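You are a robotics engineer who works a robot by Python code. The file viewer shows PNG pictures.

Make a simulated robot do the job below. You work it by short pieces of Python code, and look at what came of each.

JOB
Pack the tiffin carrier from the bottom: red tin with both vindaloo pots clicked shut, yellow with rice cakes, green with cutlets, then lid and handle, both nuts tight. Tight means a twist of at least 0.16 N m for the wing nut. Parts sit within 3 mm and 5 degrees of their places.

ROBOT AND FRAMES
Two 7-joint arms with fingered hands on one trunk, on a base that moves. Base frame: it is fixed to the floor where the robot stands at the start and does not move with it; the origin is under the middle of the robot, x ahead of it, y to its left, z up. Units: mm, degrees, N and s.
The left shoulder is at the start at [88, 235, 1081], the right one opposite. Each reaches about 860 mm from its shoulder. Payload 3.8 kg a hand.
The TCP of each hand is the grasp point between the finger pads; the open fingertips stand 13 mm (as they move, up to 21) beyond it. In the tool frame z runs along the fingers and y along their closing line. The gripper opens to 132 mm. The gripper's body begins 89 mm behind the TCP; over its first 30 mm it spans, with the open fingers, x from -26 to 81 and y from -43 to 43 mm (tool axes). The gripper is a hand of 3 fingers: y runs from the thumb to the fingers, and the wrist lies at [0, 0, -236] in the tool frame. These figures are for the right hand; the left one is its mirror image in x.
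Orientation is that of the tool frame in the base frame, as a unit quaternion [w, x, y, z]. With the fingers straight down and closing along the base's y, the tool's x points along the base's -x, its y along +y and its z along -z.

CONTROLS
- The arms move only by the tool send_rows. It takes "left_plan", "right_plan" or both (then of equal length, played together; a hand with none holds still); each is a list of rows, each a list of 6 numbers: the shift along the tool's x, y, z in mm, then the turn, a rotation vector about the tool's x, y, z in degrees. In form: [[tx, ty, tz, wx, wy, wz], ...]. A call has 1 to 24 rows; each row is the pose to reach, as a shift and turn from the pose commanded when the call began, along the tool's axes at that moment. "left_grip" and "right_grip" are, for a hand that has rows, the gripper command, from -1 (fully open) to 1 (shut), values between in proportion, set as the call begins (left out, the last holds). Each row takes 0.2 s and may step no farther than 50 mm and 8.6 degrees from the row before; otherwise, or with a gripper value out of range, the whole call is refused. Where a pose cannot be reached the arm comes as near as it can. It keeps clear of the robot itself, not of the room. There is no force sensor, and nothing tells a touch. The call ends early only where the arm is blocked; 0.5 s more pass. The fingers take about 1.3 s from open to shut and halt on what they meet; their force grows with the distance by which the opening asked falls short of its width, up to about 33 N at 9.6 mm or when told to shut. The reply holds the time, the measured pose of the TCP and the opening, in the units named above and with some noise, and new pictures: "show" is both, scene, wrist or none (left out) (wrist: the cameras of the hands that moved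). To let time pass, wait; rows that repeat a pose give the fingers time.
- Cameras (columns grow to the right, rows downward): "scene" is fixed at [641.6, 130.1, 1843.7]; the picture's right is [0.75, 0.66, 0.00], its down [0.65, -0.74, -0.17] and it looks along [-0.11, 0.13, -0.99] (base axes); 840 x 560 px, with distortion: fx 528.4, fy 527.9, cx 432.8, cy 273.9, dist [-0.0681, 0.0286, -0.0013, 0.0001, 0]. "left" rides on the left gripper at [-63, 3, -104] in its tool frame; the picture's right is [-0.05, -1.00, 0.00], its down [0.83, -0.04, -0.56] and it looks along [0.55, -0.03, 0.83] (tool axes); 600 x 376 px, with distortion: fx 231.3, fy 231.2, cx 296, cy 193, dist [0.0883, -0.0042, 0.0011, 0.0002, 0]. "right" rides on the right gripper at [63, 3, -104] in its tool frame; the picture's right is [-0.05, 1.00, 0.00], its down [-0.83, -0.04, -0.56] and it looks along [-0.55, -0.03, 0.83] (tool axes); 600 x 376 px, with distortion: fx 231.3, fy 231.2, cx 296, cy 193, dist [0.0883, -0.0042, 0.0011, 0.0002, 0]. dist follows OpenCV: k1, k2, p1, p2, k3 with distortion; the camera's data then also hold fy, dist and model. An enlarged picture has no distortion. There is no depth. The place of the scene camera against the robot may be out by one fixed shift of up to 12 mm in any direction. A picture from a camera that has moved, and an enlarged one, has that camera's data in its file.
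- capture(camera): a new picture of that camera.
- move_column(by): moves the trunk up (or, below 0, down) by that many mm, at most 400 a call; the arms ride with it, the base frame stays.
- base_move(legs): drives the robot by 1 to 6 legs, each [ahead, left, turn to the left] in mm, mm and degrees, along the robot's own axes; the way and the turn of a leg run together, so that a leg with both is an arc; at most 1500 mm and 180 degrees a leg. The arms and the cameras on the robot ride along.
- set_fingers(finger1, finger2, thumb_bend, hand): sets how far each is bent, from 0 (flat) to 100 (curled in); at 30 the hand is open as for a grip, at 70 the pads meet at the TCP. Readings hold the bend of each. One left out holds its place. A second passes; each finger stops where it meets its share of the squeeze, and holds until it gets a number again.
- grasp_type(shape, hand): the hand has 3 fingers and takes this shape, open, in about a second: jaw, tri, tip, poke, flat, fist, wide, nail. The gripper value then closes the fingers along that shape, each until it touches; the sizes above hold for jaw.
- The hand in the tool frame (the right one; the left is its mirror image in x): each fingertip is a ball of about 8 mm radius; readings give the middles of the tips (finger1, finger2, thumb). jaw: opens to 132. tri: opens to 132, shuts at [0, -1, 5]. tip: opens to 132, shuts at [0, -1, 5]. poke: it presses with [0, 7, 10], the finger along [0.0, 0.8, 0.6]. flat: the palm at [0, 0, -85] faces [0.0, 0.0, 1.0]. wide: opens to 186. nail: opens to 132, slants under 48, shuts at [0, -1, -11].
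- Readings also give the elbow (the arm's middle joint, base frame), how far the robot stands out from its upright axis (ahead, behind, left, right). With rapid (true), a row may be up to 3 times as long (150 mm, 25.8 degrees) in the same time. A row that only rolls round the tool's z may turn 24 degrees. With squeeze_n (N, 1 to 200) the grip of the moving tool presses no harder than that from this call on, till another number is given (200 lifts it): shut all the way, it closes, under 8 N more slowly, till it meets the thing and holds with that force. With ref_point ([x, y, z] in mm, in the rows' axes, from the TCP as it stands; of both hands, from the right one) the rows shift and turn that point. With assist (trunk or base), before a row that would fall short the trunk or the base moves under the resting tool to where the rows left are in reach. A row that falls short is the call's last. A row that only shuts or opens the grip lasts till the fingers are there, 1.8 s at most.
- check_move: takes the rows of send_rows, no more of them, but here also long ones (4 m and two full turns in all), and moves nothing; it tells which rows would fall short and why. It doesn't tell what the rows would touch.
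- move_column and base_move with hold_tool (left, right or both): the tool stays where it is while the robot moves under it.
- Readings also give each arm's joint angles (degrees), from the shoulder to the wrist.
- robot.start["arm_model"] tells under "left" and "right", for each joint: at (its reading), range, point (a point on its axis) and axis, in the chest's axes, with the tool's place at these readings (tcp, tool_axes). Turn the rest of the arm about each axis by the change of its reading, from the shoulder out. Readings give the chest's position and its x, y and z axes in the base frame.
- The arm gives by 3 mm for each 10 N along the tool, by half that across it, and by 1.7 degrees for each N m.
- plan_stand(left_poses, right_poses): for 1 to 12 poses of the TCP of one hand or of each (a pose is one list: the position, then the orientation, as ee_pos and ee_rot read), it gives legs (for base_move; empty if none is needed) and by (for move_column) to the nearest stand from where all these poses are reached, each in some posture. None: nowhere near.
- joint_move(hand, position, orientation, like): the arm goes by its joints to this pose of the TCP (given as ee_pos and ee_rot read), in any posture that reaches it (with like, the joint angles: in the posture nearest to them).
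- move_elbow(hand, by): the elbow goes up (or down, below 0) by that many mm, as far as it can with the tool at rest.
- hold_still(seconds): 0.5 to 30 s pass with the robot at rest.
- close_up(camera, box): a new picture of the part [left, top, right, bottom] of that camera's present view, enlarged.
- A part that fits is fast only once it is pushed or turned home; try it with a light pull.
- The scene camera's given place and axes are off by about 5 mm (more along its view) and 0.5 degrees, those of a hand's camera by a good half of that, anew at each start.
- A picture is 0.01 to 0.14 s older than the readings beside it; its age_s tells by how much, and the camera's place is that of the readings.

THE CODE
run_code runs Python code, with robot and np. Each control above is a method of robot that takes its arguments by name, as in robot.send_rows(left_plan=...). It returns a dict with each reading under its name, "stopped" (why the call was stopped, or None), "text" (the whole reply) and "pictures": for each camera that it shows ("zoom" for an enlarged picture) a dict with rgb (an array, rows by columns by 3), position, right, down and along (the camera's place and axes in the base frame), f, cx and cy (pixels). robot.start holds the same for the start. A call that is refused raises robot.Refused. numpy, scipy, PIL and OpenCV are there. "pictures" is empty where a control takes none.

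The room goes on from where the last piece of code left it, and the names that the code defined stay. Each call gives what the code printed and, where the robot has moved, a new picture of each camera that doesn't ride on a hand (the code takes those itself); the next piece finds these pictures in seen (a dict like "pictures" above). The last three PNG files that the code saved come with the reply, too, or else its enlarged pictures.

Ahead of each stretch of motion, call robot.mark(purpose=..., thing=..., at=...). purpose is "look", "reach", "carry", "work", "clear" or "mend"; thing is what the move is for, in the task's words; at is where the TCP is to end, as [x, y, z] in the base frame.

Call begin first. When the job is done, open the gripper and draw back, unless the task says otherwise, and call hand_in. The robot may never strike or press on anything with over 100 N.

Request:
begin()

```text
The code runs in /workdir/runs/start0.
clock: 0.0
left_ee_pos: [422.4, 397.0, 1076.7]
left_ee_rot: [0.0, -0.001, 1.0, 0.0]
left_width: 132.1
left_shape: jaw
left_bend: [30.0, 30.0, 30.0]
left_fingertips: [[-12.2, 73.4, 4.8], [11.8, 74.0, 4.5], [0.9, -74.9, 4.4]]
left_joint angles: [111.9, 100.7, -52.3, 101.3, -67.8, 115.2, -55.1]
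left_elbow: [191.0, 526.5, 1176.7]
right_ee_pos: [372.2, -8.8, 1028.7]
right_ee_rot: [-0.001, 0.002, 1.0, 0.001]
right_width: 132.0
right_shape: jaw
right_bend: [30.0, 30.0, 30.0]
right_fingertips: [[11.8, 74.3, 5.7], [-12.1, 73.3, 4.8], [-0.6, -75.3, 4.0]]
right_joint angles: [126.8, 44.0, -57.9, 110.1, 112.1, -104.7, 9.6]
right_elbow: [394.3, -293.9, 1175.8]
trunk travel left (down, up): [-375.0, 107.0]
robot x, y, heading: [0.5, 0.1, 0.2]
stands out: [510.0, 280.0, 595.0, 356.0]
chest position: [40.4, 0.0, 1073.6]
chest axes: [[0.8929, 0.0, -0.4503], [0.0, 1.0, 0.0], [0.4503, 0.0, 0.8929]]
at 0 s; pictures: scene
```

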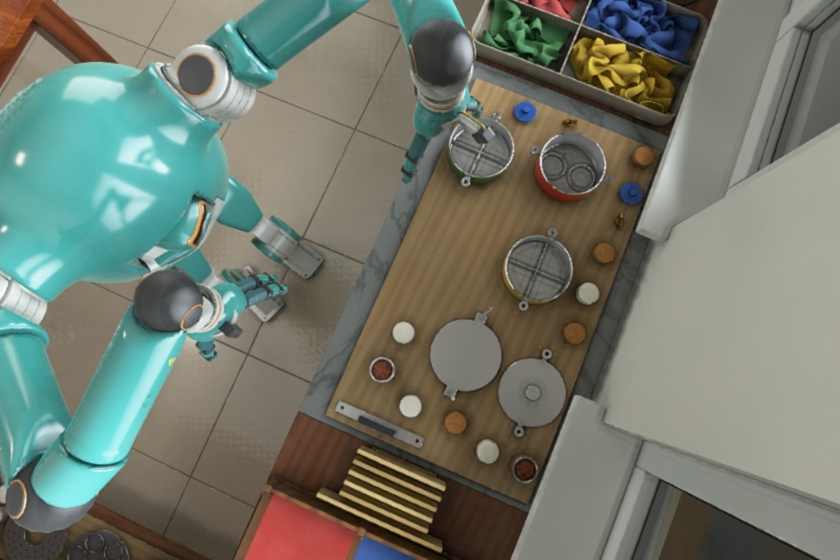

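```python
print(robot.start.keys())
print(robot.start['arm_model'])
s=robot.start['pictures']['scene']
print({k:v for k,v in s.items() if k!='rgb'})
from PIL import Image
def save(p,name):
    Image.fromarray(np.asarray(p['rgb']).astype(np.uint8)).save(name)
Z={}
for n,b in [('a',[430,80,680,247]),('b',[450,190,660,350]),('c',[320,300,600,510])]:
    r=robot.close_up(camera='scene',box=b)
    Z[n]=r['pictures']['zoom']
    save(Z[n],n+'.png')
    print({k:v for k,v in Z[n].items() if k!='rgb'},Z[n]['rgb'].shape)
```

```text
dict_keys(['stopped', 'text', 'clock', 'left_ee_pos', 'left_ee_rot', 'left_width', 'left_shape', 'left_bend', 'left_fingertips', 'left_joint angles', 'left_elbow', 'right_ee_pos', 'right_ee_rot', 'right_width', 'right_shape', 'right_bend', 'right_fingertips', 'right_joint angles', 'right_elbow', 'trunk travel left (down, up)', 'robot x, y, heading', 'stands out', 'chest position', 'chest axes', 'pictures', 'arm_model'])
{'left': {'at': [111.9, 100.68, -52.33, 101.34, -67.84, 115.16, -55.05], 'range': [[-66.0, 170.0], [-23.0, 147.0], [-147.0, 147.0], [2.0, 144.0], [-164.0, 164.0], [-115.0, 115.0], [-172.0, 172.0]], 'point': [[20.0, 173.9, 0.0], [38.9, 234.6, 26.8], [49.1, 325.2, 59.1], [87.7, 526.6, 158.0], [138.5, 502.5, 240.3], [233.9, 397.7, 384.8], [258.7, 397.7, 335.7]], 'axis': [[0.0, -0.9553, -0.2955], [-0.373, -0.2742, 0.8864], [-0.1052, -0.9367, -0.334], [0.8586, 0.0839, -0.5057], [-0.4712, 0.5175, -0.7142], [0.5108, 0.8203, 0.2574], [-0.4505, 0.0004, 0.8928]], 'slides': [False, False, False, False, False, False, False], 'tcp': [340.3, 397.7, 173.8], 'tool_axes': [[-0.8928, -0.0011, -0.4505], [-0.0008, 1.0, -0.0008], [0.4505, -0.0004, -0.8928]]}, 'right': {'at': [126.82, 44.02, -57.91, 110.09, 112.06, -104.71, 9.63], 'range': [[-66.0, 170.0],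 [-23.0, 147.0], [-147.0, 147.0], [2.0, 144.0], [-164.0, 164.0], [-115.0, 115.0], [-172.0, 172.0]], 'point': [[20.0, -173.9, 0.0], [36.3, -233.3, 31.2], [105.4, -259.7, 93.5], [266.3, -294.3, 250.7], [261.6, -201.7, 287.6], [209.6, -8.7, 319.2], [234.3, -8.7, 270.1]], 'axis': [[0.0, -0.9553, 0.2955], [0.5992, -0.2366, -0.7648], [0.7144, -0.2732, 0.6442], [-0.6997, -0.2949, 0.6508], [-0.2568, 0.9538, 0.156], [0.8807, 0.1645, 0.4442], [0.4502, 0.001, -0.8929]], 'slides': [False, False, False, False, False, False, False], 'tcp': [316.0, -8.5, 108.1], 'tool_axes': [[-0.8929, 0.0028, -0.4502], [0.0021, 1.0, 0.0022], [0.4502, 0.001, -0.8929]]}}
{'position': array([ 641.6,  130.1, 1843.7]), 'right': array([0.7511, 0.6602, 0.    ]), 'down': array([ 0.6507, -0.7404, -0.1688]), 'along': array([-0.1114,  0.1268, -0.9857]), 'f': 528.4, 'cx': 432.8, 'cy': 273.9, 'fy': 527.9, 'dist': array([-0.0681,  0.0286, -0.0013,  0.0001,  0.    ]), 'model': 'radial', 'age_s': 0.042}
{'position': array([ 641.6,  130.1, 1843.7]), 'right': array([0.7511, 0.6602, 0.    ]), 'down': array([ 0.6507, -0.7404, -0.1688]), 'along': array([-0.1114,  0.1268, -0.9857]), 'f': 1739.8, 'cx': 9.4, 'cy': 652.1, 'age_s': 0.042} (564, 840, 3)
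{'position': array([ 641.6,  130.1, 1843.7]), 'right': array([0.7511, 0.6602, 0.    ]), 'down': array([ 0.6507, -0.7404, -0.1688]), 'along': array([-0.1114,  0.1268, -0.9857]), 'f': 1837.3, 'cx': -10.4, 'cy': 295.2, 'age_s': 0.042} (564, 840, 3)
{'position': array([ 641.6,  130.1, 1843.7]), 'right': array([0.7511, 0.6602, 0.    ]), 'down': array([ 0.6507, -0.7404, -0.1688]), 'along': array([-0.1114,  0.1268, -0.9857]), 'f': 1385.9, 'cx': 346.7, 'cy': -68.7, 'age_s': 0.042} (564, 840, 3)
at 0 s; pictures: a.png, b.png, c.png
```

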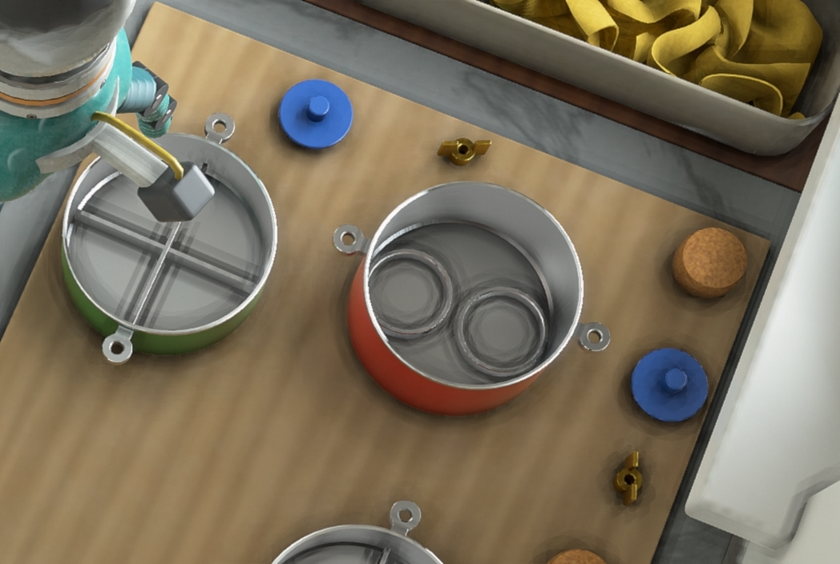

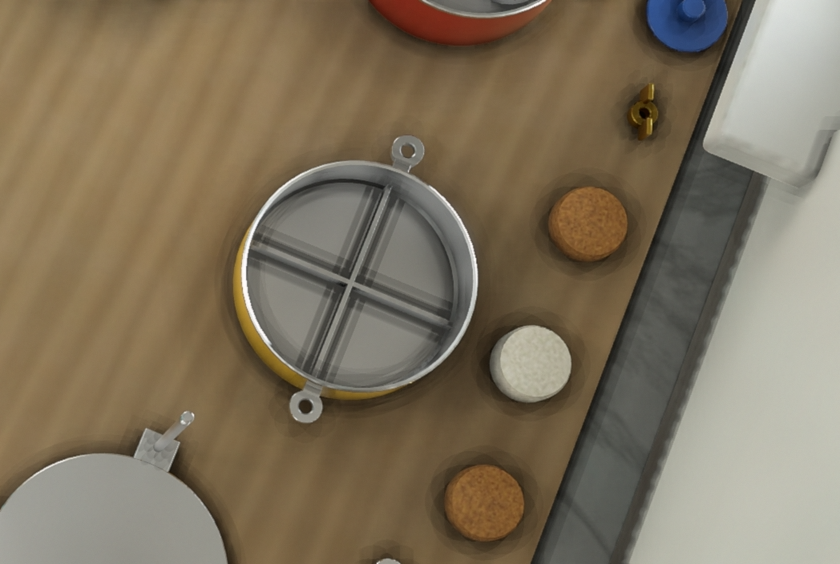

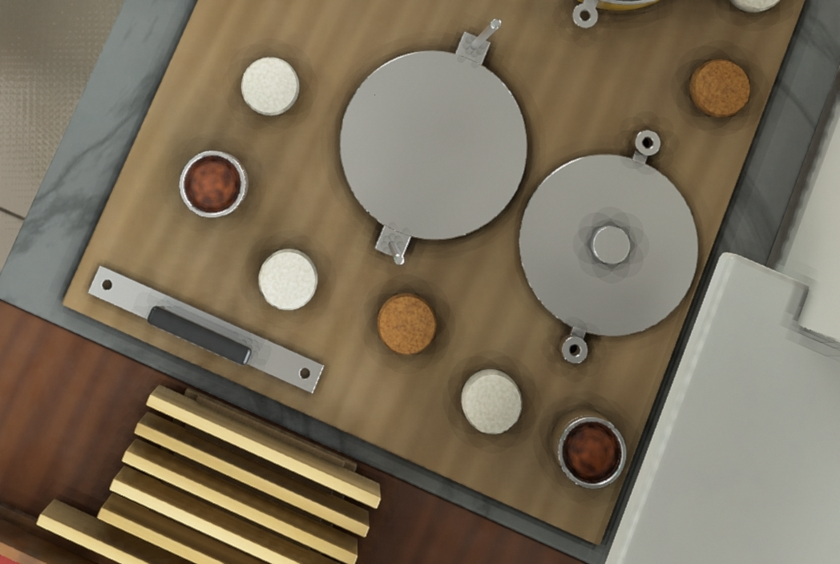

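```python
P0={}
for c in ['left','right']:
    r=robot.capture(camera=c)
    P0[c]=r['pictures'][c]
    print({k:v for k,v in P0[c].items() if k!='rgb'})
    Image.fromarray(P0[c]['rgb']).resize((1200,752),Image.LANCZOS).save(c+'.png')
r=robot.capture(camera='scene'); P0['scene']=r['pictures']['scene']
Image.fromarray(P0['scene']['rgb']).resize((1680,1120),Image.LANCZOS).save('scene.png')
```

```text
{'position': array([ 486.4,  401.8, 1181.6]), 'right': array([ 0.0536, -0.9986,  0.0014]), 'down': array([-0.8305, -0.0439,  0.5553]), 'along': array([-0.5546, -0.0309, -0.8316]), 'f': 231.3, 'cx': 296.0, 'cy': 193.0, 'fy': 231.2, 'dist': array([ 0.0883, -0.0042,  0.0011,  0.0002,  0.    ]), 'model': 'radial', 'age_s': 0.028}
{'position': array([ 309.8,   -4.8, 1132.6]), 'right': array([0.0546, 0.9985, 0.0018]), 'down': array([ 0.8305, -0.0463,  0.555 ]), 'along': array([ 0.5544, -0.0288, -0.8318]), 'f': 231.3, 'cx': 296.0, 'cy': 193.0, 'fy': 231.2, 'dist': array([ 0.0883, -0.0042,  0.0011,  0.0002,  0.    ]), 'model': 'radial', 'age_s': 0.024}
at 0 s; pictures: left.png, right.png, scene.png
```

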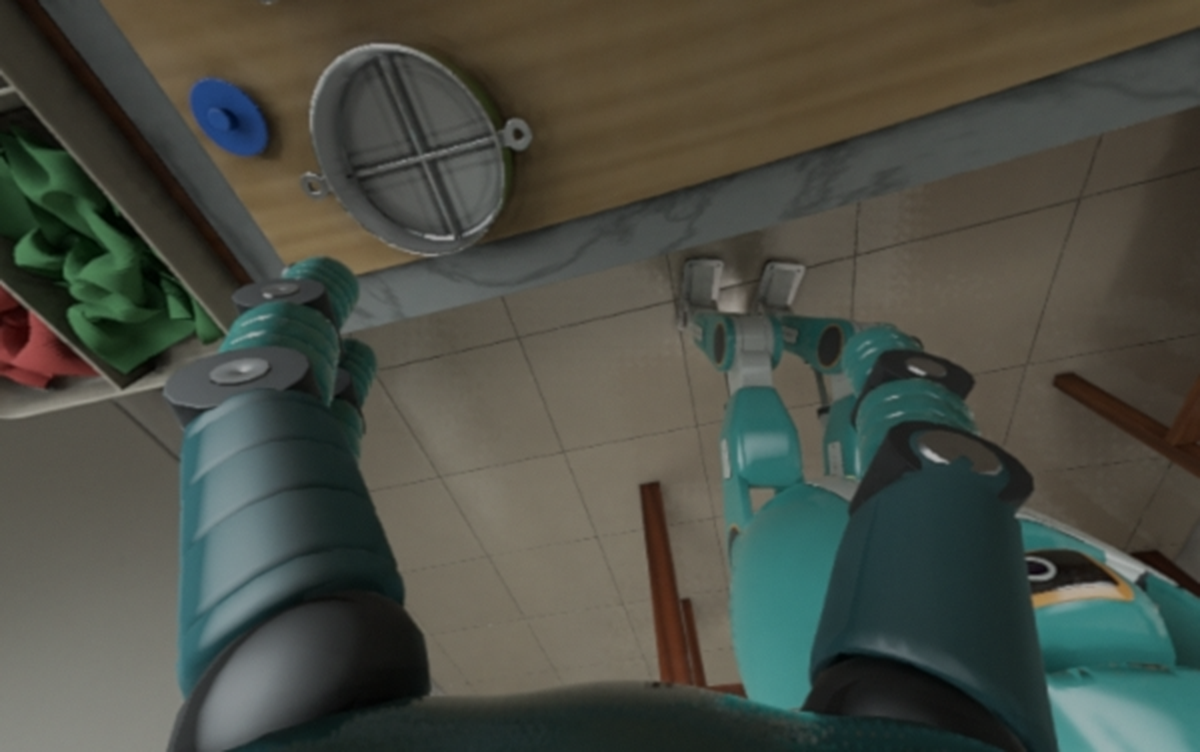

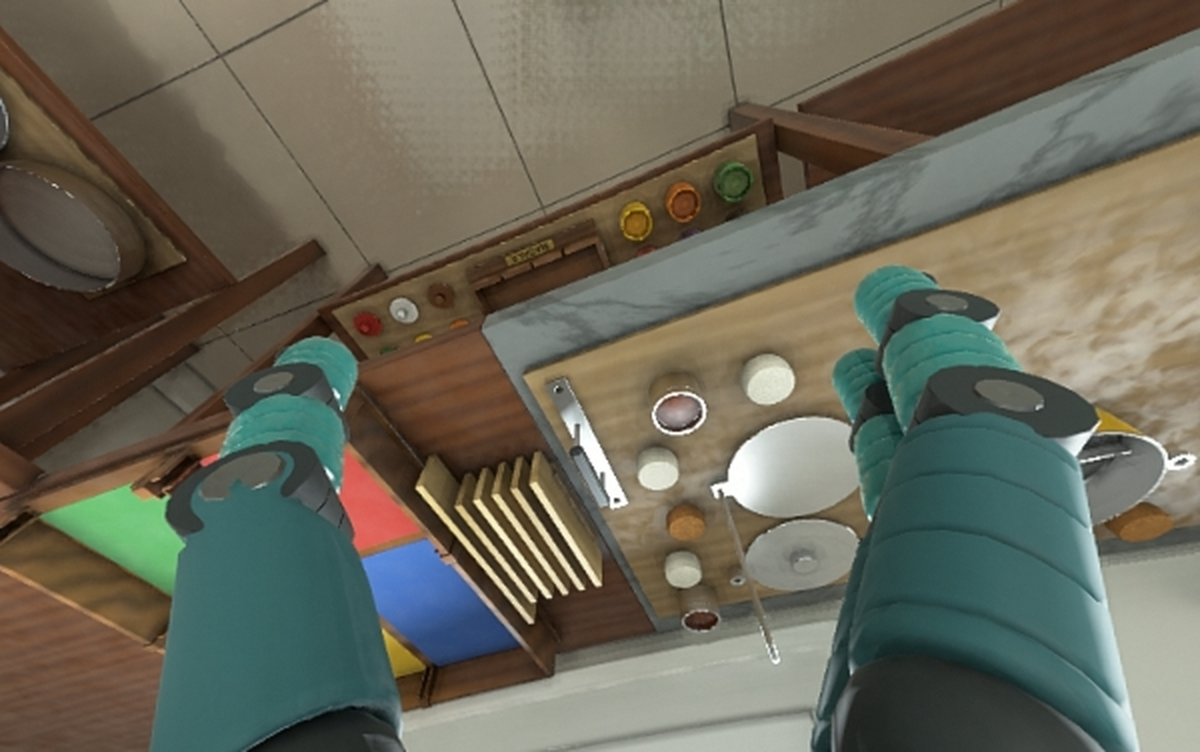

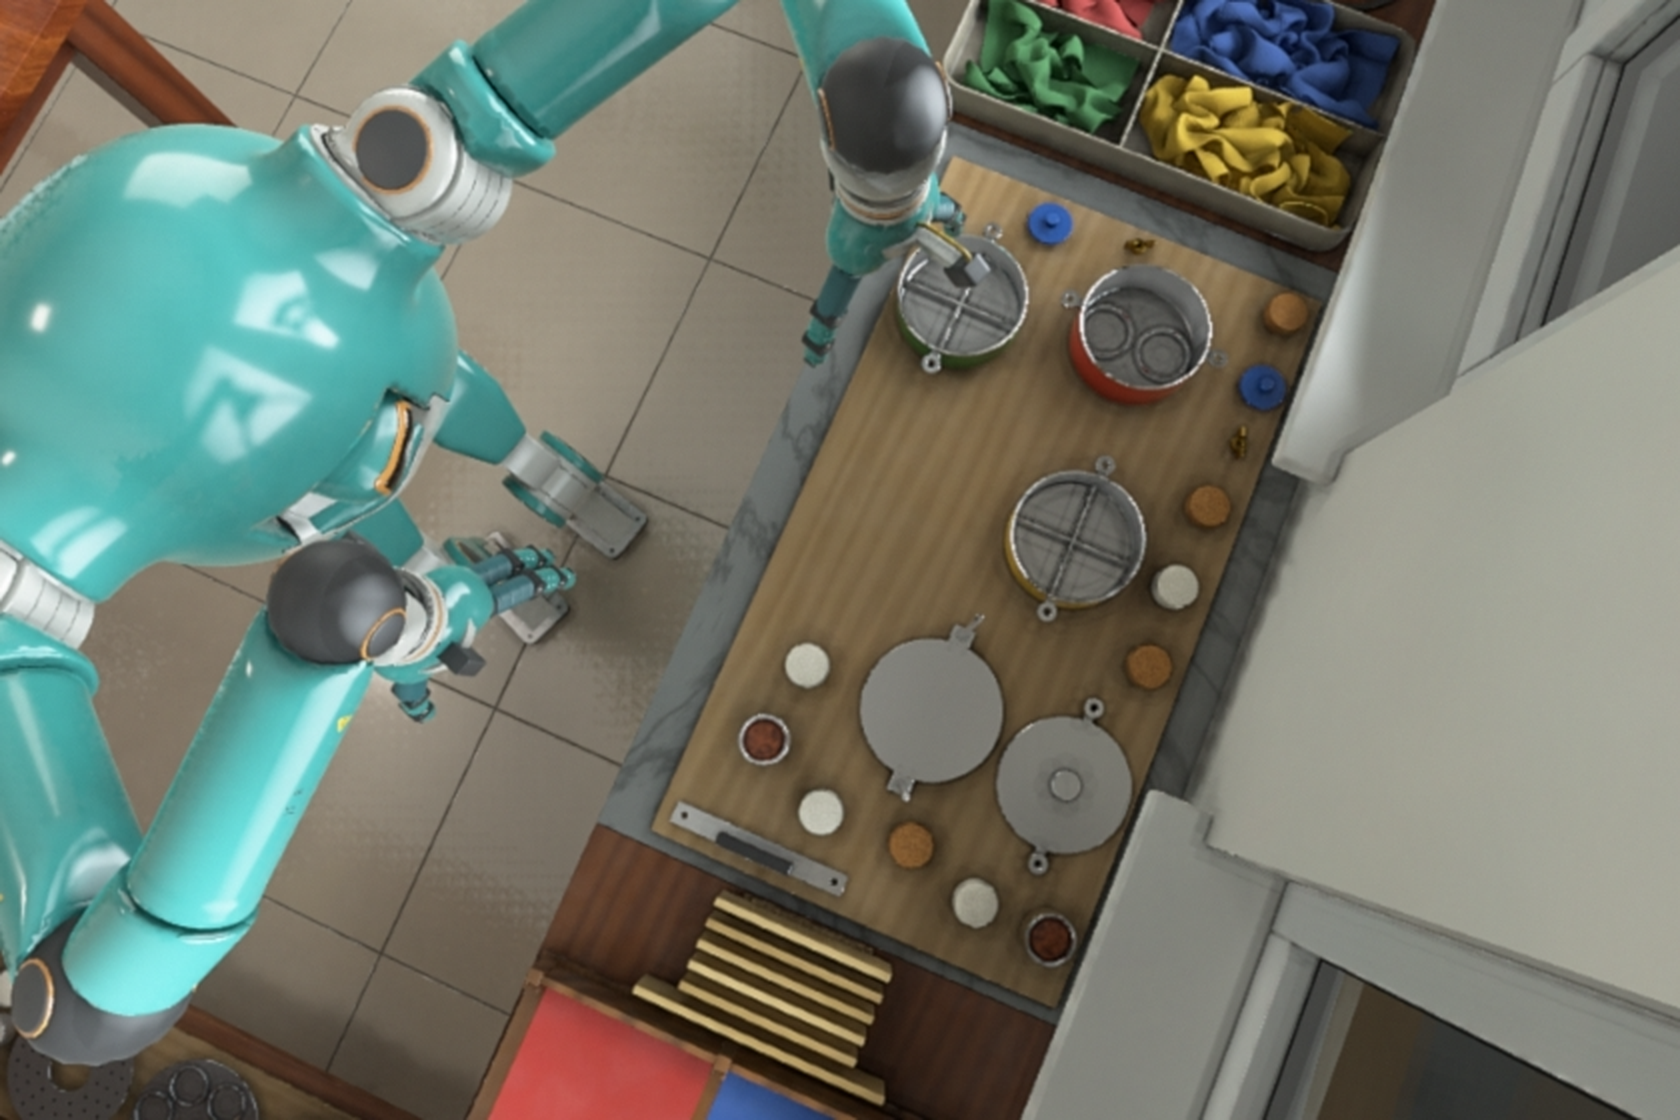

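```python
import cv2, json
from scipy.spatial.transform import Rotation as Rot
from scipy.optimize import least_squares
np.set_printoptions(precision=2,suppress=True,linewidth=160)
def camR(p):
    R=np.array([p['right'],p['down'],p['along']],float).T
    U,S,Vt=np.linalg.svd(R); return U@Vt
def camK(p):
    return np.array([[p['f'],0,p['cx']],[0,p.get('fy',p['f']),p['cy']],[0,0,1.]])
def camD(p):
    d=p.get('dist',None)
    return np.zeros(5) if d is None else np.array(d,float)
def ray(p,uv):
    n=cv2.undistortPointsIter(np.array([[uv]],float),camK(p),camD(p),None,None,(cv2.TERM_CRITERIA_COUNT|cv2.TERM_CRITERIA_EPS,50,1e-9))[0,0]
    d=camR(p)@np.array([n[0],n[1],1.]); return np.array(p['position'],float),d/np.linalg.norm(d)
def onz(p,uv,z):
    o,d=ray(p,uv); return o+d*(z-o[2])/d[2]
def proj(p,X):
    X=np.atleast_2d(np.array(X,float))
    Xc=(X-p['position'])@camR(p)
    uv,_=cv2.projectPoints(Xc,np.zeros(3),np.zeros(3),camK(p),camD(p))
    return uv[:,0,:]
def tri(obs):
    A=np.zeros((3,3));b=np.zeros(3);rs=[]
    for p,uv in obs:
        o,d=ray(p,uv);M=np.eye(3)-np.outer(d,d);A+=M;b+=M@o;rs.append((o,M))
    X=np.linalg.solve(A,b)
    return X,[float(np.linalg.norm(M@(X-o))) for o,M in rs]
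def zoom(cam,box,name=None):
    r=robot.close_up(camera=cam,box=[int(round(v)) for v in box]); p=r['pictures']['zoom']
    if name: save(p,name+'.png')
    return p
Z['r1']=zoom('right',[255,165,405,265],'r1')
Z['r2']=zoom('right',[310,235,460,335],'r2')
Z['s1']=zoom('scene',[400,295,580,415],'s1')
for k in ['r1','r2','s1']: print(Z[k]['rgb'].shape, Z[k]['f'])
```

```text
(377, 600, 3) 878.5
(377, 600, 3) 894.7
(564, 840, 3) 2442.0
at 0 s; pictures: r1.png, r2.png, s1.png
```

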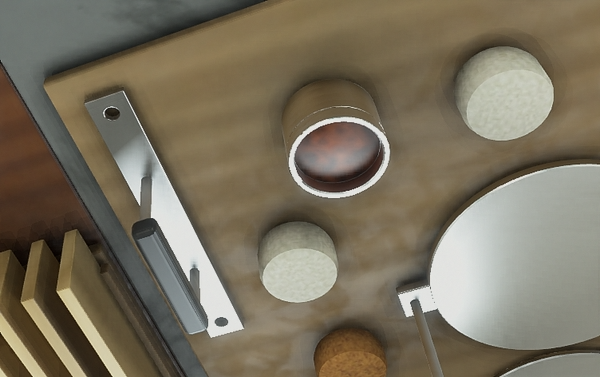

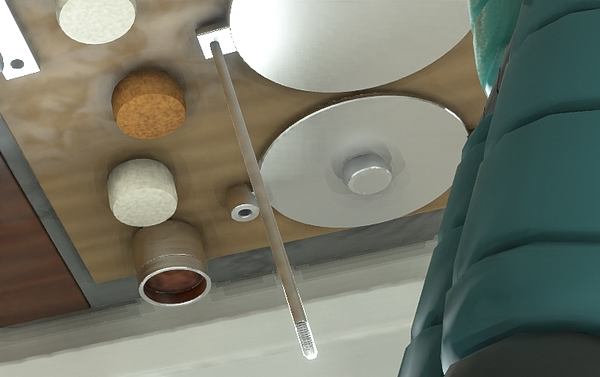

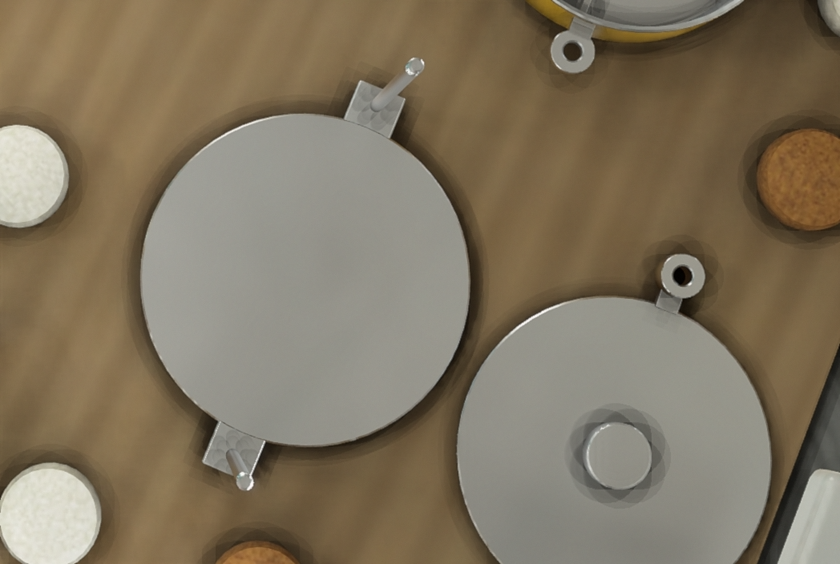

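```python
T={
'hole1':[(Z['c'],(107,285)),(Z['r1'],(111.5,113.5))],
'hole2':[(Z['c'],(304.5,373)),(Z['r1'],(221.5,322))],
'boardcorner':[(Z['c'],(64,303)),(Z['r1'],(44,84))],
'pot1':[(Z['c'],(213,184)),(Z['r1'],(339.5,157))],
'pot2':[(Z['c'],(593,453)),(Z['r2'],(174.5,286))],
'rodAtop':[(Z['s1'],(245,482)),(Z['r2'],(310.5,355))],
'rodAbase':[(Z['s1'],(234,453)),(Z['r2'],(215.5,43))],
'knob':[(Z['s1'],(618,456)),(Z['r2'],(369,180))],
'lidear':[(Z['c'],(574.5,349.5)),(Z['r2'],(245,213))],
'rice1':[(Z['c'],(269,86)),(Z['r1'],(511,104))],
'rice2':[(Z['c'],(287.5,280)),(Z['r1'],(301,276))],
'rice3':[(Z['c'],(491.5,402)),(Z['r2'],(144,206))],
'cut1':[(Z['c'],(406,324)),(Z['r2'],(151,116))],
'greenear1':[(Z['a'],(117,348)),(P0['left'],(258,67))],
'greenear2':[(Z['a'],(219.5,127)),(P0['left'],(156,92))],
'bluelid1':[(Z['a'],(318,105)),(P0['left'],(108.5,59))],
}
for k,o in T.items():
    X,e=tri(o);print(k,X,np.array(e))
```

```text
hole1 [562.09 -53.11 758.88] [2.71 2.71]
hole2 [717.21  -1.12 761.41] [3.39 3.39]
boardcorner [546.25 -86.22 752.19] [2.2 2.2]
pot1 [573.02  58.78 790.68] [3.31 3.31]
pot2 [908.26  99.43 791.89] [4.11 4.11]
rodAtop [703.07 112.96 940.53] [3.94 3.94]
rodAbase [703.88 114.54 763.47] [3.51 3.51]
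knob [827.39 222.92 771.58] [4.16 4.16]
lidear [855.54 146.12 773.43] [3.93 3.93]
rice1 [554.05 141.18 780.51] [4.02 4.02]
rice2 [661.65  43.07 781.24] [3.67 3.67]
rice3 [832.34  76.88 781.14] [3.59 3.59]
cut1 [749.1   77.17 777.31] [3.68 3.68]
greenear1 [446.14 453.49 801.66] [0.77 0.77]
greenear2 [385.97 638.78 737.1 ] [1.37 1.37]
bluelid1 [429.28 687.62 750.64] [2.11 2.11]
at 0 s; pictures: none, as the robot has not moved
```

```python
def zc(cam,u,v,w=140,name=None):
    h=w*(560/840 if cam=='scene' else 376/600)
    return zoom(cam,[u-w/2,v-h/2,u+w/2,v+h/2],name)
Z['red']=zc('scene',571,166,140,'z1')
Z['yel']=zc('scene',538,269,140,'z2')
Z['lg']=zc('left',195,75,230,'z3')
```

```text
at 0 s; pictures: z1.png, z2.png, z3.png
```

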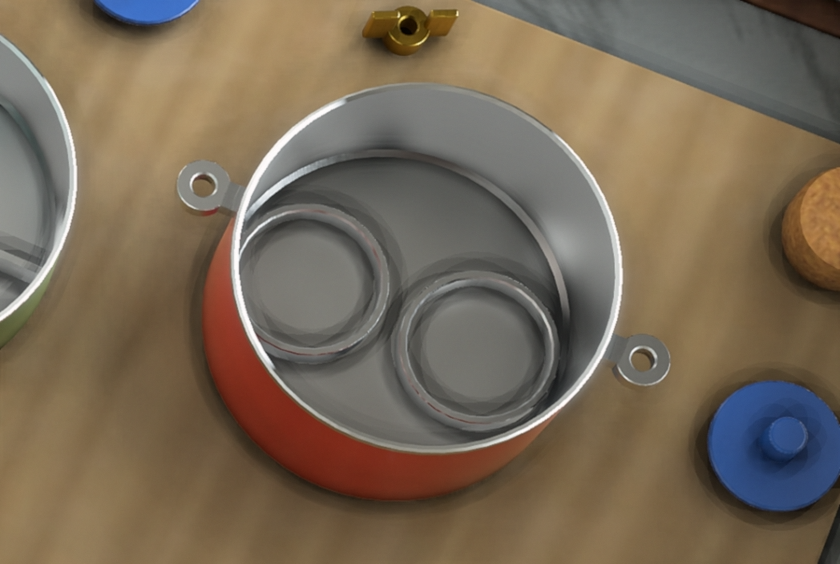

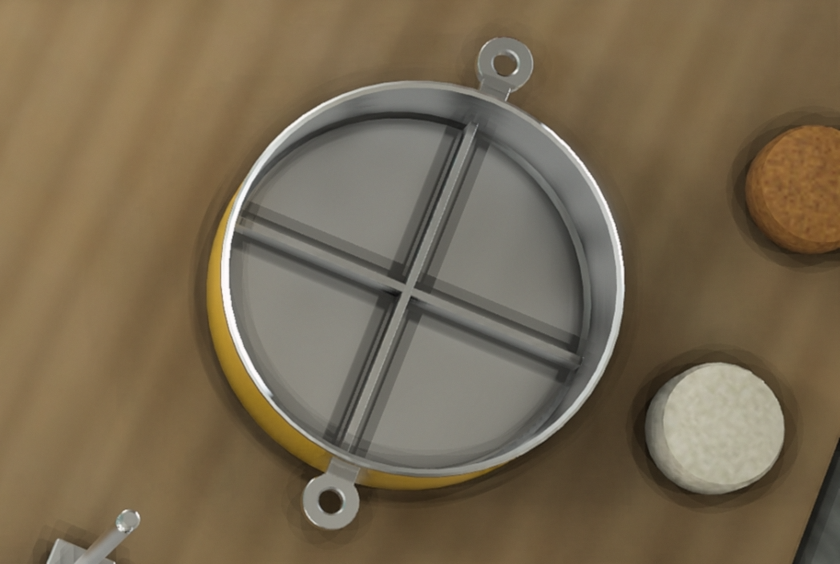

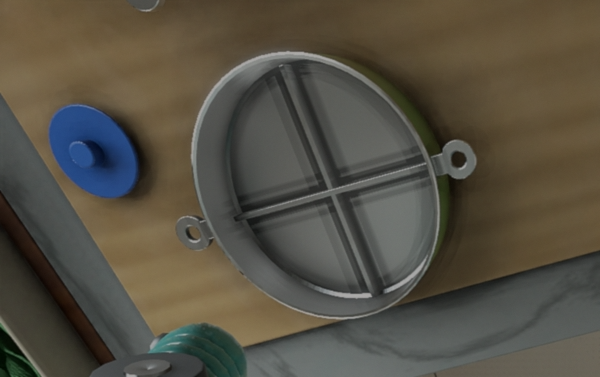

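```python
S=P0['scene']
c0=onz(S,(653/2,829/2),755);c1=onz(S,(954/2,156/2),755);c2=onz(S,(1326/2,301/2),755);c3=onz(S,(1058/2,1009/2),755)
print(c0,c1,c2,c3)
d=c1-c0;print(np.degrees(np.arctan2(d[1],d[0]))-90,np.linalg.norm(d)); d=c3-c0;print(np.degrees(np.arctan2(d[1],d[0])),np.linalg.norm(d))
TH=18.5
U=np.array([np.cos(np.radians(TH)),np.sin(np.radians(TH)),0]);V=np.array([-U[1],U[0],0])
def bf(X): X=np.array(X,float);return np.array([(X-c0)@U,(X-c0)@V,X[2]])
L={'rodA':(Z['s1'],(234,453),763),'rodB':(Z['s1'],(377,103),763),'rodAt':(Z['s1'],(245,482),940),'rodBt':(Z['s1'],(415,66),940),
'yelE1':(Z['yel'],(330.5,500.5),798),'yelE2':(Z['yel'],(505,64),798),'yelC':(Z['yel'],(408,291),765),
'redE1':(Z['red'],(204,185),815),'redE2':(Z['red'],(643,358),815),'ring1':(Z['red'],(305,283),762),'ring2':(Z['red'],(477,352),762),
'grE1':(Z['a'],(117,348),798),'grE2':(Z['a'],(219.5,127),798),
'blue1':(Z['a'],(318,105),775),'blue2':(Z['a'],(676,379),775),'nut1':(Z['a'],(464,149),765),'nut2':(Z['a'],(630,478),765),
'cut4':(Z['a'],(711,257),777),'cut3':(Z['b'],(590,222),777),'cut2':(Z['b'],(486,502),777),'cut1':(Z['c'],(406,324),777),
'rice4':(Z['b'],(533,363),781),'rice1':(Z['c'],(269,86),781),'rice2':(Z['c'],(287.5,280),781),'rice3':(Z['c'],(491.5,402),781),
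'pot1':(Z['c'],(213,184),791),'pot2':(Z['c'],(593,453),791),'lid':(Z['s1'],(618,456),772),'lidE1':(Z['c'],(574.5,349.5),773),'lidE2':(Z['c'],(647,142),773),
'h1':(Z['c'],(107,285),759),'h2':(Z['c'],(304.5,373),759)}
R0={}
for k,(p,uv,z) in L.items():
    R0[k]=onz(p,uv,z);print(k,R0[k],bf(R0[k]))
for a,b in [('rodA','rodB'),('rodAt','rodBt'),('yelE1','yelE2'),('redE1','redE2'),('grE1','grE2'),('lidE1','lidE2'),('h1','h2'),('ring1','ring2')]:
    d=R0[b]-R0[a];print(a,b,np.linalg.norm(d),np.degrees(np.arctan2(d[1],d[0])),(R0[a]+R0[b])/2)
```

```text
[547.68 -87.44 755.  ] [297.64 672.24 755.  ] [718.16 813.97 755.  ] [966.3   48.15 755.  ]
18.21777176065163 799.7707355525557
17.94728256275361 440.0338400344214
rodA [705.07 111.21 763.  ] [212.3  138.44 763.  ]
rodB [653.33 267.29 763.  ] [212.75 302.88 763.  ]
rodAt [704.36 109.21 940.  ] [210.99 136.77 940.  ]
rodBt [653.09 264.6  940.  ] [211.67 300.4  940.  ]
yelE1 [701.48 335.4  798.  ] [280.02 352.19 798.  ]
yelE2 [650.54 490.47 798.  ] [280.92 515.4  798.  ]
yelC [676.82 416.26 765.  ] [282.3 436.7 765. ]
redE1 [511.37 599.52 815.  ] [183.54 662.98 815.  ]
redE2 [666.28 651.07 815.  ] [346.81 662.71 815.  ]
ring1 [556.64 618.78 762.  ] [232.59 666.88 762.  ]
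ring2 [620.58 639.68 762.  ] [299.86 666.41 762.  ]
grE1 [446.17 454.94 798.  ] [ 75.84 546.56 798.  ]
grE2 [398.72 611.11 798.  ] [ 80.4  709.72 798.  ]
blue1 [432.11 676.38 775.  ] [132.77 761.01 775.  ]
blue2 [724.31 682.68 775.  ] [411.87 674.28 775.  ]
nut1 [522.64 721.2  765.  ] [232.85 774.8  765.  ]
nut2 [743.37 615.98 765.  ] [408.78 604.97 765.  ]
cut4 [690.82 761.95 777.  ] [405.27 760.08 777.  ]
cut3 [759.41 535.47 777.  ] [398.44 523.54 777.  ]
cut2 [816.54 365.62 777.  ] [398.73 344.34 777.  ]
cut1 [750.08  73.6  777.  ] [243.04  88.49 777.  ]
rice4 [785.97 445.86 781.  ] [395.2  430.13 781.  ]
rice1 [556.02 137.65 781.  ] [ 79.33 210.81 781.  ]
rice2 [662.5   39.46 781.  ] [149.16  83.91 781.  ]
rice3 [833.22  73.36 781.  ] [321.81  61.89 781.  ]
pot1 [574.04  55.64 791.  ] [ 70.4  127.32 791.  ]
pot2 [909.51  95.4  791.  ] [401.15  58.58 791.  ]
lid [829.   219.08 772.  ] [364.05 201.42 772.  ]
lidE1 [856.86 142.39 773.  ] [366.13 119.85 773.  ]
lidE2 [800.69 296.61 773.  ] [361.8  283.93 773.  ]
h1 [562.25 -55.83 759.  ] [ 23.85  25.35 759.  ]
h2 [717.88  -4.8  759.  ] [187.63  24.37 759.  ]
rodA rodB 164.43210320162274 108.34228525945028 [679.2  189.25 763.  ]
rodAt rodBt 163.62670582446108 108.26152228483843 [678.73 186.9  940.  ]
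yelE1 yelE2 163.2146776298782 108.18392697150381 [676.01 412.94 798.  ]
redE1 redE2 163.26837273729268 18.405206497345507 [588.82 625.29 815.  ]
grE1 grE2 163.22111116800548 106.89914815615019 [422.44 533.02 798.  ]
lidE1 lidE2 164.13400576407415 110.01051908248685 [828.77 219.5  773.  ]
h1 h2 163.78744748156154 18.155147315609227 [640.06 -30.31 759.  ]
ring1 ring2 67.26926701863208 18.10124133118474 [588.61 629.23 762.  ]
at 0 s; pictures: none, as the robot has not moved
```

```python
Z['w1']=zoom('scene',[500,330,700,463],'z1')
Z['w2']=zoom('scene',[560,130,760,263],'z2')
Z['w3']=zoom('right',[280,276,440,376],'z3')
for uv in [(576,396),(637,232),(661,241),(602,407),(522,530),(712,20),(605,424),(672,228)]:
    print(uv,[tuple(bf(onz(S,uv,z))[:2].round()) for z in (755,850,950,1050,1150)])
```

```text
(576, 396) [(np.float64(451.0), np.float64(229.0)), (np.float64(426.0), np.float64(224.0)), (np.float64(399.0), np.float64(220.0)), (np.float64(372.0), np.float64(215.0)), (np.float64(345.0), np.float64(210.0))]
(637, 232) [(np.float64(453.0), np.float64(602.0)), (np.float64(428.0), np.float64(564.0)), (np.float64(401.0), np.float64(525.0)), (np.float64(373.0), np.float64(486.0)), (np.float64(346.0), np.float64(447.0))]
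(661, 241) [(np.float64(508.0), np.float64(603.0)), (np.float64(478.0), np.float64(566.0)), (np.float64(445.0), np.float64(527.0)), (np.float64(413.0), np.float64(488.0)), (np.float64(381.0), np.float64(448.0))]
(602, 407) [(np.float64(508.0), np.float64(229.0)), (np.float64(477.0), np.float64(224.0)), (np.float64(445.0), np.float64(219.0)), (np.float64(413.0), np.float64(214.0)), (np.float64(381.0), np.float64(210.0))]
(522, 530) [(np.float64(445.0), np.float64(-55.0)), (np.float64(420.0), np.float64(-34.0)), (np.float64(394.0), np.float64(-13.0)), (np.float64(367.0), np.float64(8.0)), (np.float64(341.0), np.float64(29.0))]
(712, 20) [(np.float64(455.0), np.float64(1159.0)), (np.float64(430.0), np.float64(1074.0)), (np.float64(402.0), np.float64(983.0)), (np.float64(375.0), np.float64(893.0)), (np.float64(348.0), np.float64(803.0))]
(605, 424) [(np.float64(525.0), np.float64(199.0)), (np.float64(493.0), np.float64(197.0)), (np.float64(460.0), np.float64(195.0)), (np.float64(426.0), np.float64(193.0)), (np.float64(392.0), np.float64(191.0))]
(672, 228) [(np.float64(521.0), np.float64(640.0)), (np.float64(490.0), np.float64(599.0)), (np.float64(456.0), np.float64(557.0)), (np.float64(423.0), np.float64(514.0)), (np.float64(389.0), np.float64(472.0))]
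at 0 s; pictures: z1.png, z2.png, z3.png
```

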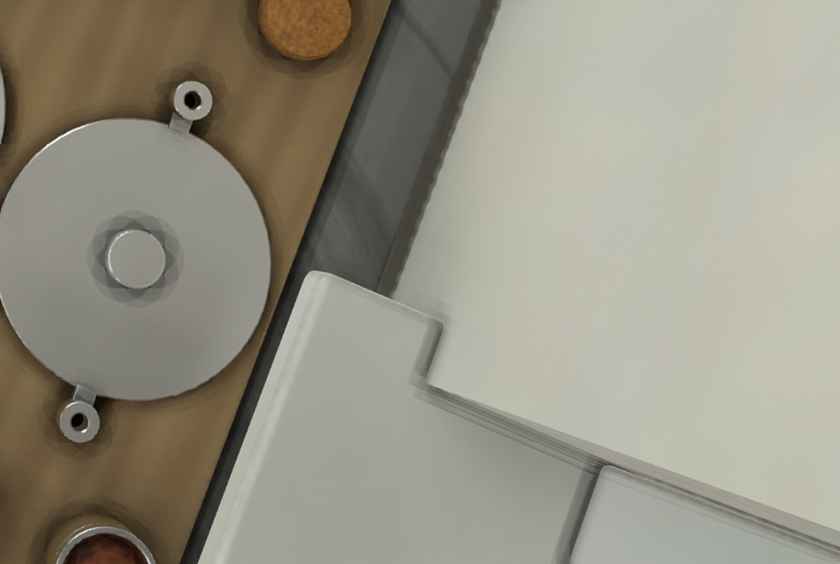

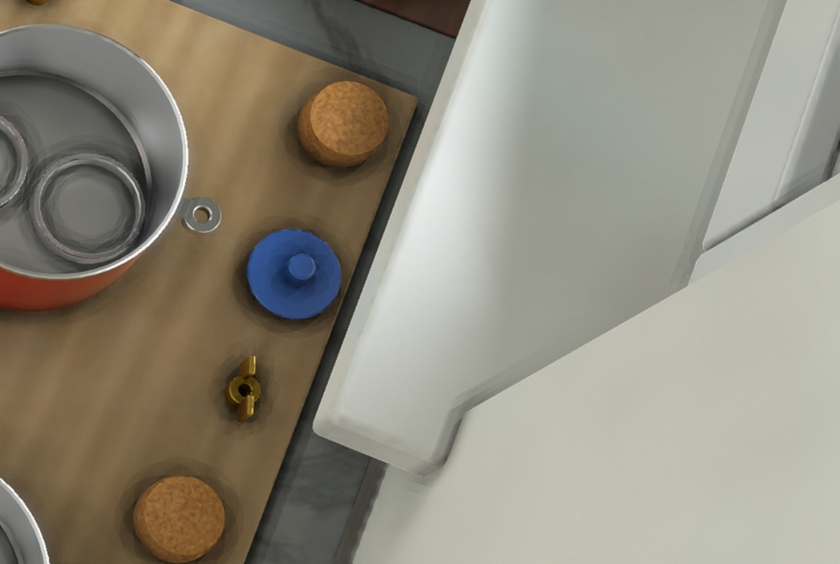

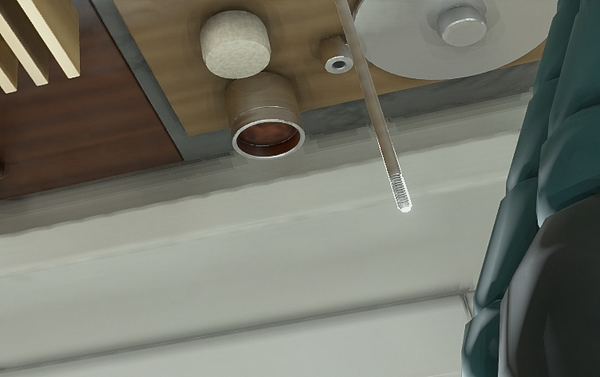

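```python
for uv in [(100,252),(450,178),(100,205),(450,125),(465,291),(100,350)]:
    print(uv,[bf(onz(Z['w3'],uv,z))[:2].round().tolist() for z in (700,755,800,850,900,950)])
for uv in [(312,272),(392,298),(442,323),(428,385),(602,466),(470,90),(200,560)]:
    print(uv,[bf(onz(Z['w1'],uv,z))[:2].round().tolist() for z in (700,755,800,850,900,950)])
im=P0['right']['rgb'][290:376,280:460].astype(float)
im=np.clip((im-np.percentile(im,20))/(im.max()-np.percentile(im,20))*255,0,255)
Image.fromarray(im.astype(np.uint8)).resize((1080,516),Image.BICUBIC).save('z1.png')
im=Z['w3']['rgb'].astype(float)
im=np.clip((im-100)*3,0,255)
Image.fromarray(im.astype(np.uint8)).resize((1200,754),Image.BICUBIC).save('z2.png')
```

```text
(100, 252) [[697.0, -160.0], [583.0, -120.0], [490.0, -87.0], [386.0, -51.0], [282.0, -15.0], [179.0, 21.0]]
(450, 178) [[686.0, 180.0], [573.0, 177.0], [481.0, 174.0], [379.0, 171.0], [277.0, 168.0], [174.0, 165.0]]
(100, 205) [[613.0, -129.0], [510.0, -93.0], [425.0, -64.0], [331.0, -31.0], [237.0, 2.0], [143.0, 34.0]]
(450, 125) [[600.0, 192.0], [498.0, 187.0], [415.0, 183.0], [323.0, 179.0], [231.0, 175.0], [138.0, 170.0]]
(465, 291) [[915.0, 162.0], [774.0, 161.0], [658.0, 160.0], [529.0, 159.0], [400.0, 158.0], [271.0, 157.0]]
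(100, 350) [[908.0, -238.0], [768.0, -188.0], [652.0, -148.0], [524.0, -102.0], [396.0, -57.0], [268.0, -12.0]]
(312, 272) [[465.0, 232.0], [450.0, 230.0], [438.0, 228.0], [424.0, 225.0], [411.0, 223.0], [398.0, 220.0]]
(392, 298) [[507.0, 236.0], [490.0, 233.0], [477.0, 231.0], [461.0, 228.0], [446.0, 226.0], [431.0, 223.0]]
(442, 323) [[535.0, 234.0], [517.0, 232.0], [502.0, 229.0], [486.0, 227.0], [469.0, 224.0], [453.0, 222.0]]
(428, 385) [[539.0, 202.0], [521.0, 201.0], [506.0, 200.0], [489.0, 199.0], [472.0, 198.0], [456.0, 197.0]]
(602, 466) [[635.0, 199.0], [612.0, 198.0], [593.0, 197.0], [572.0, 196.0], [551.0, 195.0], [530.0, 194.0]]
(470, 90) [[509.0, 352.0], [492.0, 344.0], [478.0, 337.0], [463.0, 329.0], [448.0, 322.0], [432.0, 314.0]]
(200, 560) [[461.0, 76.0], [447.0, 81.0], [435.0, 85.0], [422.0, 90.0], [408.0, 94.0], [395.0, 98.0]]
at 0 s; pictures: z1.png, z2.png
```

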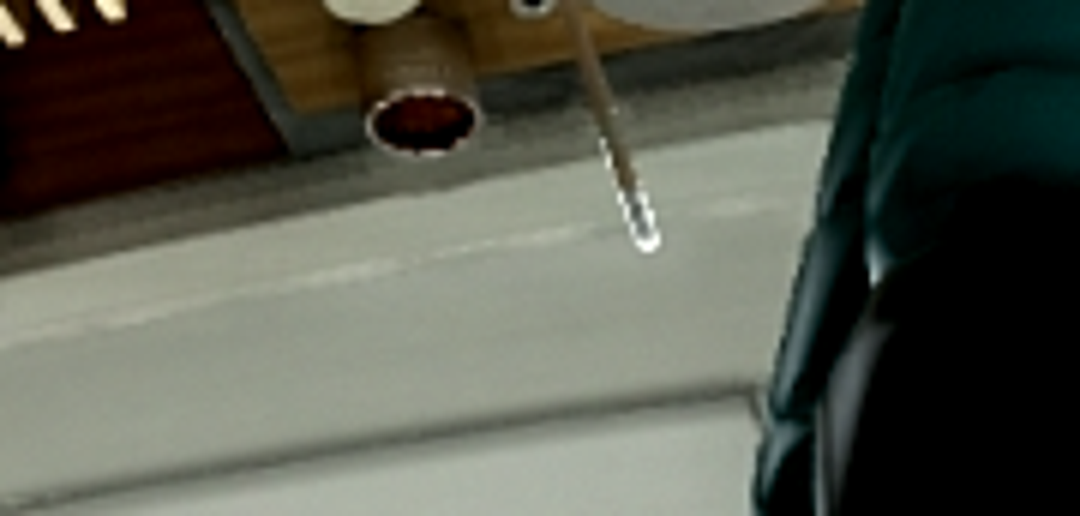

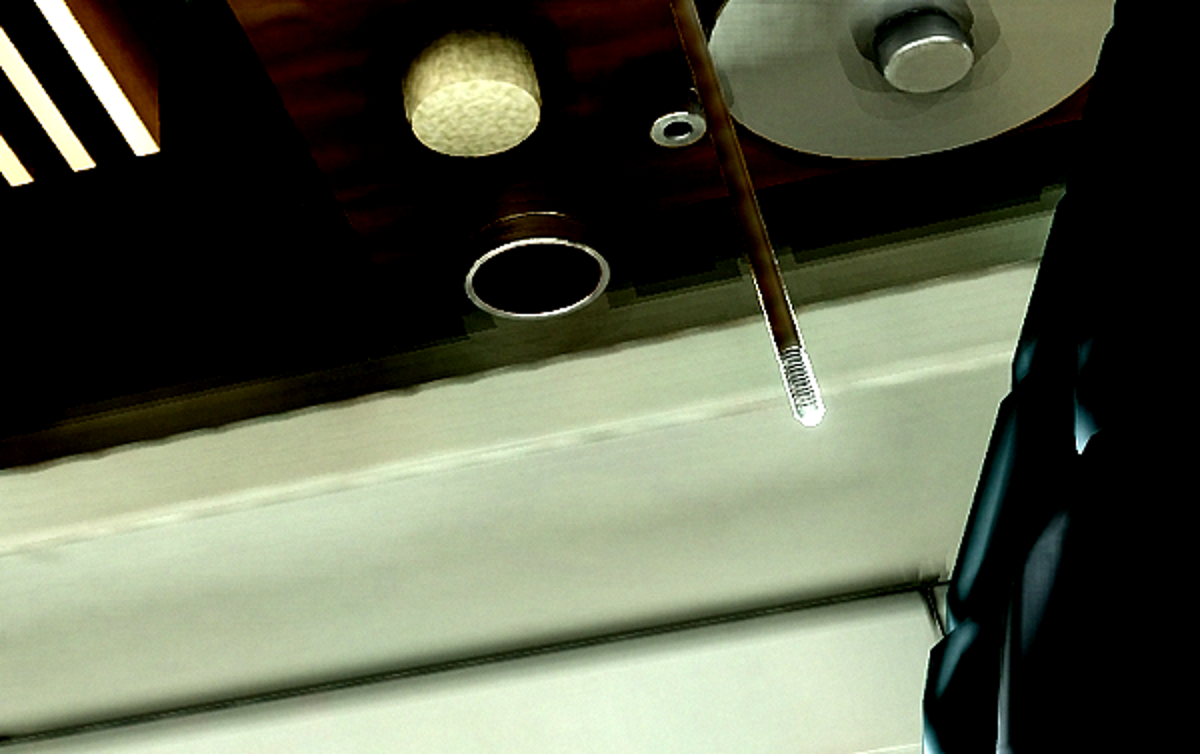

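```python
Z['h1']=zc('scene',245,310,140,'z1')
Z['h2']=zc('scene',440,130,160,'z2')
Z['bk']=zc('scene',625,190,140,'z3')
print(bf([0,0,0]))
for uv,z in [((322,258),0),((284,305),0),((229,180),1100),((215,225),1150),((263,216),500)]:
    print(uv,onz(S,uv,z))
```

```text
[-491.63  256.7     0.  ]
(322, 258) [ 98.19 149.39   0.  ]
(284, 305) [112.88 -62.74   0.  ]
(229, 180) [ 235.78  131.87 1100.  ]
(215, 225) [ 294.43   73.4  1150.  ]
(263, 216) [ 49.14 122.81 500.  ]
at 0 s; pictures: z1.png, z2.png, z3.png
```

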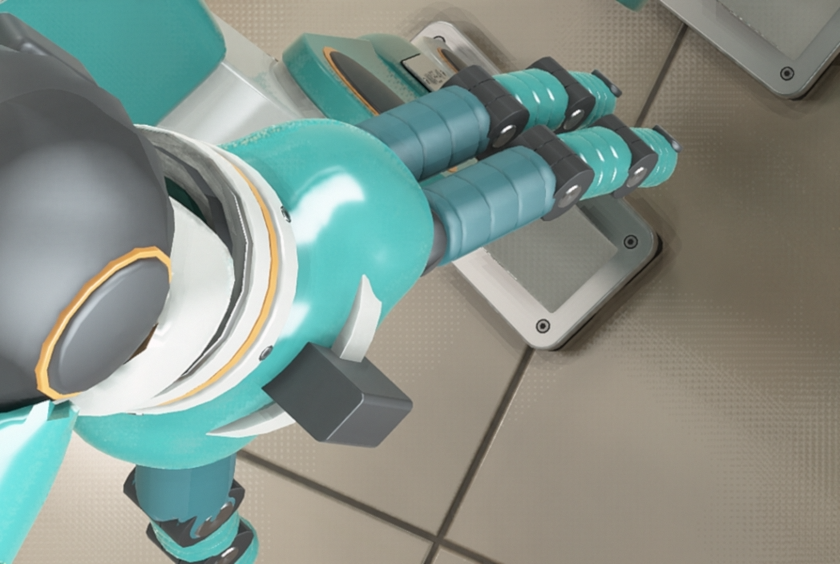

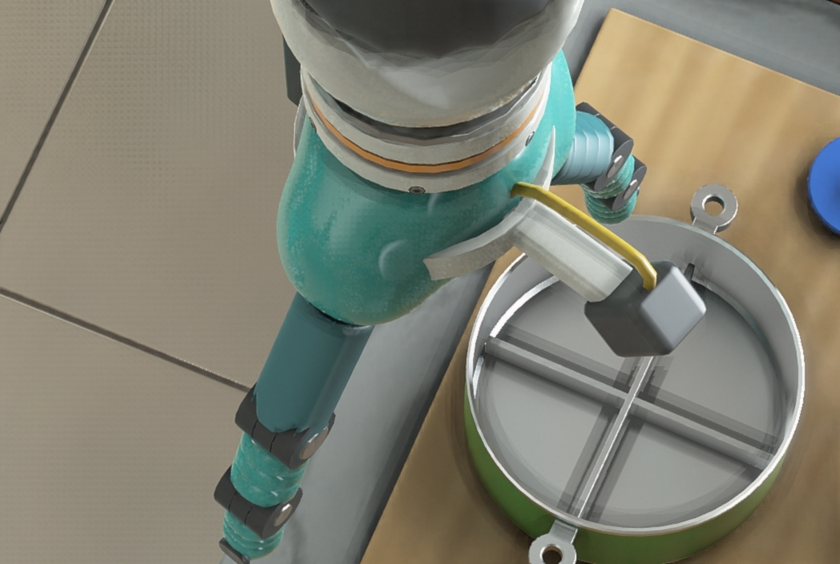

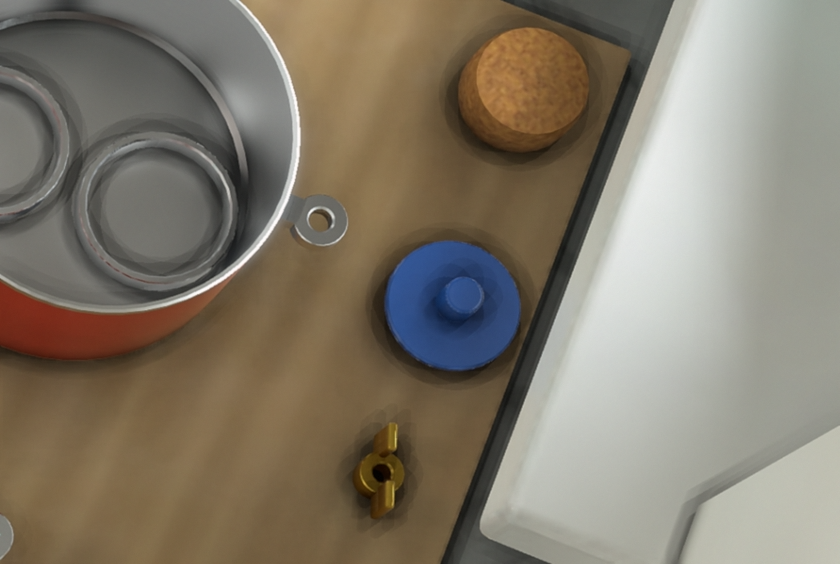

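```python
rs=[robot.capture(camera='right') for i in range(8)]
print(rs[0].keys()); print(rs[0]['text'])
print(np.array([r['pictures']['right']['position'] for r in rs]))
np.set_printoptions(precision=4);print(np.array([r['pictures']['right']['along'] for r in rs]));np.set_printoptions(precision=2)
def wb(u,v,z): return np.array([c0[0],c0[1],0])+U*u+V*v+np.array([0,0,z])
def Rz(a): return Rot.from_euler('z',a,degrees=True).as_matrix()
RD=np.diag([-1.,1,-1])
def ori(yaw,tilt=0,tdir=None):
    # yaw: base yaw of the straight-down tool (0 = start); tilt: fingers point towards heading tdir by that many degrees
    R=Rz(yaw)@RD
    if tilt:
        t=TH if tdir is None else tdir
        ax=np.array([np.sin(np.radians(t)),-np.cos(np.radians(t)),0])
        R=Rot.from_rotvec(ax*np.radians(tilt)).as_matrix()@R
    return R
def quat(R):
    q=Rot.from_matrix(R).as_quat();return [float(q[3]),float(q[0]),float(q[1]),float(q[2])]
def q2R(q): return Rot.from_quat([q[1],q[2],q[3],q[0]]).as_matrix()
def pose(p,R): return [float(x) for x in p]+quat(R)
print(ori(TH,25))
Lp=[pose(wb(412,674,772),ori(TH+180,25)),pose(wb(133,761,772),ori(TH+180)),pose(wb(405,760,772),ori(TH+180,25)),pose(wb(80,628,790),ori(TH+180)),pose(wb(212,220,1000),ori(TH+180))]
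Rp=[pose(wb(401,58,805),ori(TH,25)),pose(wb(70,127,805),ori(TH)),pose(wb(398,344,772),ori(TH)),pose(wb(212,137,960),ori(TH)),pose(wb(105,25,790),ori(TH+90))]
r=robot.plan_stand(left_poses=Lp,right_poses=Rp);print(r['text'])
```

```text
dict_keys(['stopped', 'text', 'taken', 'pictures'])
taken
[[ 309.8   -4.8 1132.6]
 [ 309.8   -4.8 1132.6]
 [ 309.8   -4.8 1132.6]
 [ 309.8   -4.8 1132.6]
 [ 309.8   -4.8 1132.6]
 [ 309.8   -4.8 1132.6]
 [ 309.8   -4.8 1132.6]
 [ 309.8   -4.8 1132.6]]
[[ 0.5544 -0.0288 -0.8318]
 [ 0.5544 -0.0288 -0.8318]
 [ 0.5544 -0.0288 -0.8318]
 [ 0.5544 -0.0288 -0.8318]
 [ 0.5544 -0.0288 -0.8318]
 [ 0.5544 -0.0288 -0.8318]
 [ 0.5544 -0.0288 -0.8318]
 [ 0.5544 -0.0288 -0.8318]]
[[-0.86 -0.32  0.4 ]
 [-0.29  0.95  0.13]
 [-0.42  0.   -0.91]]
legs: None
by: None
at 0 s; pictures: scene
```

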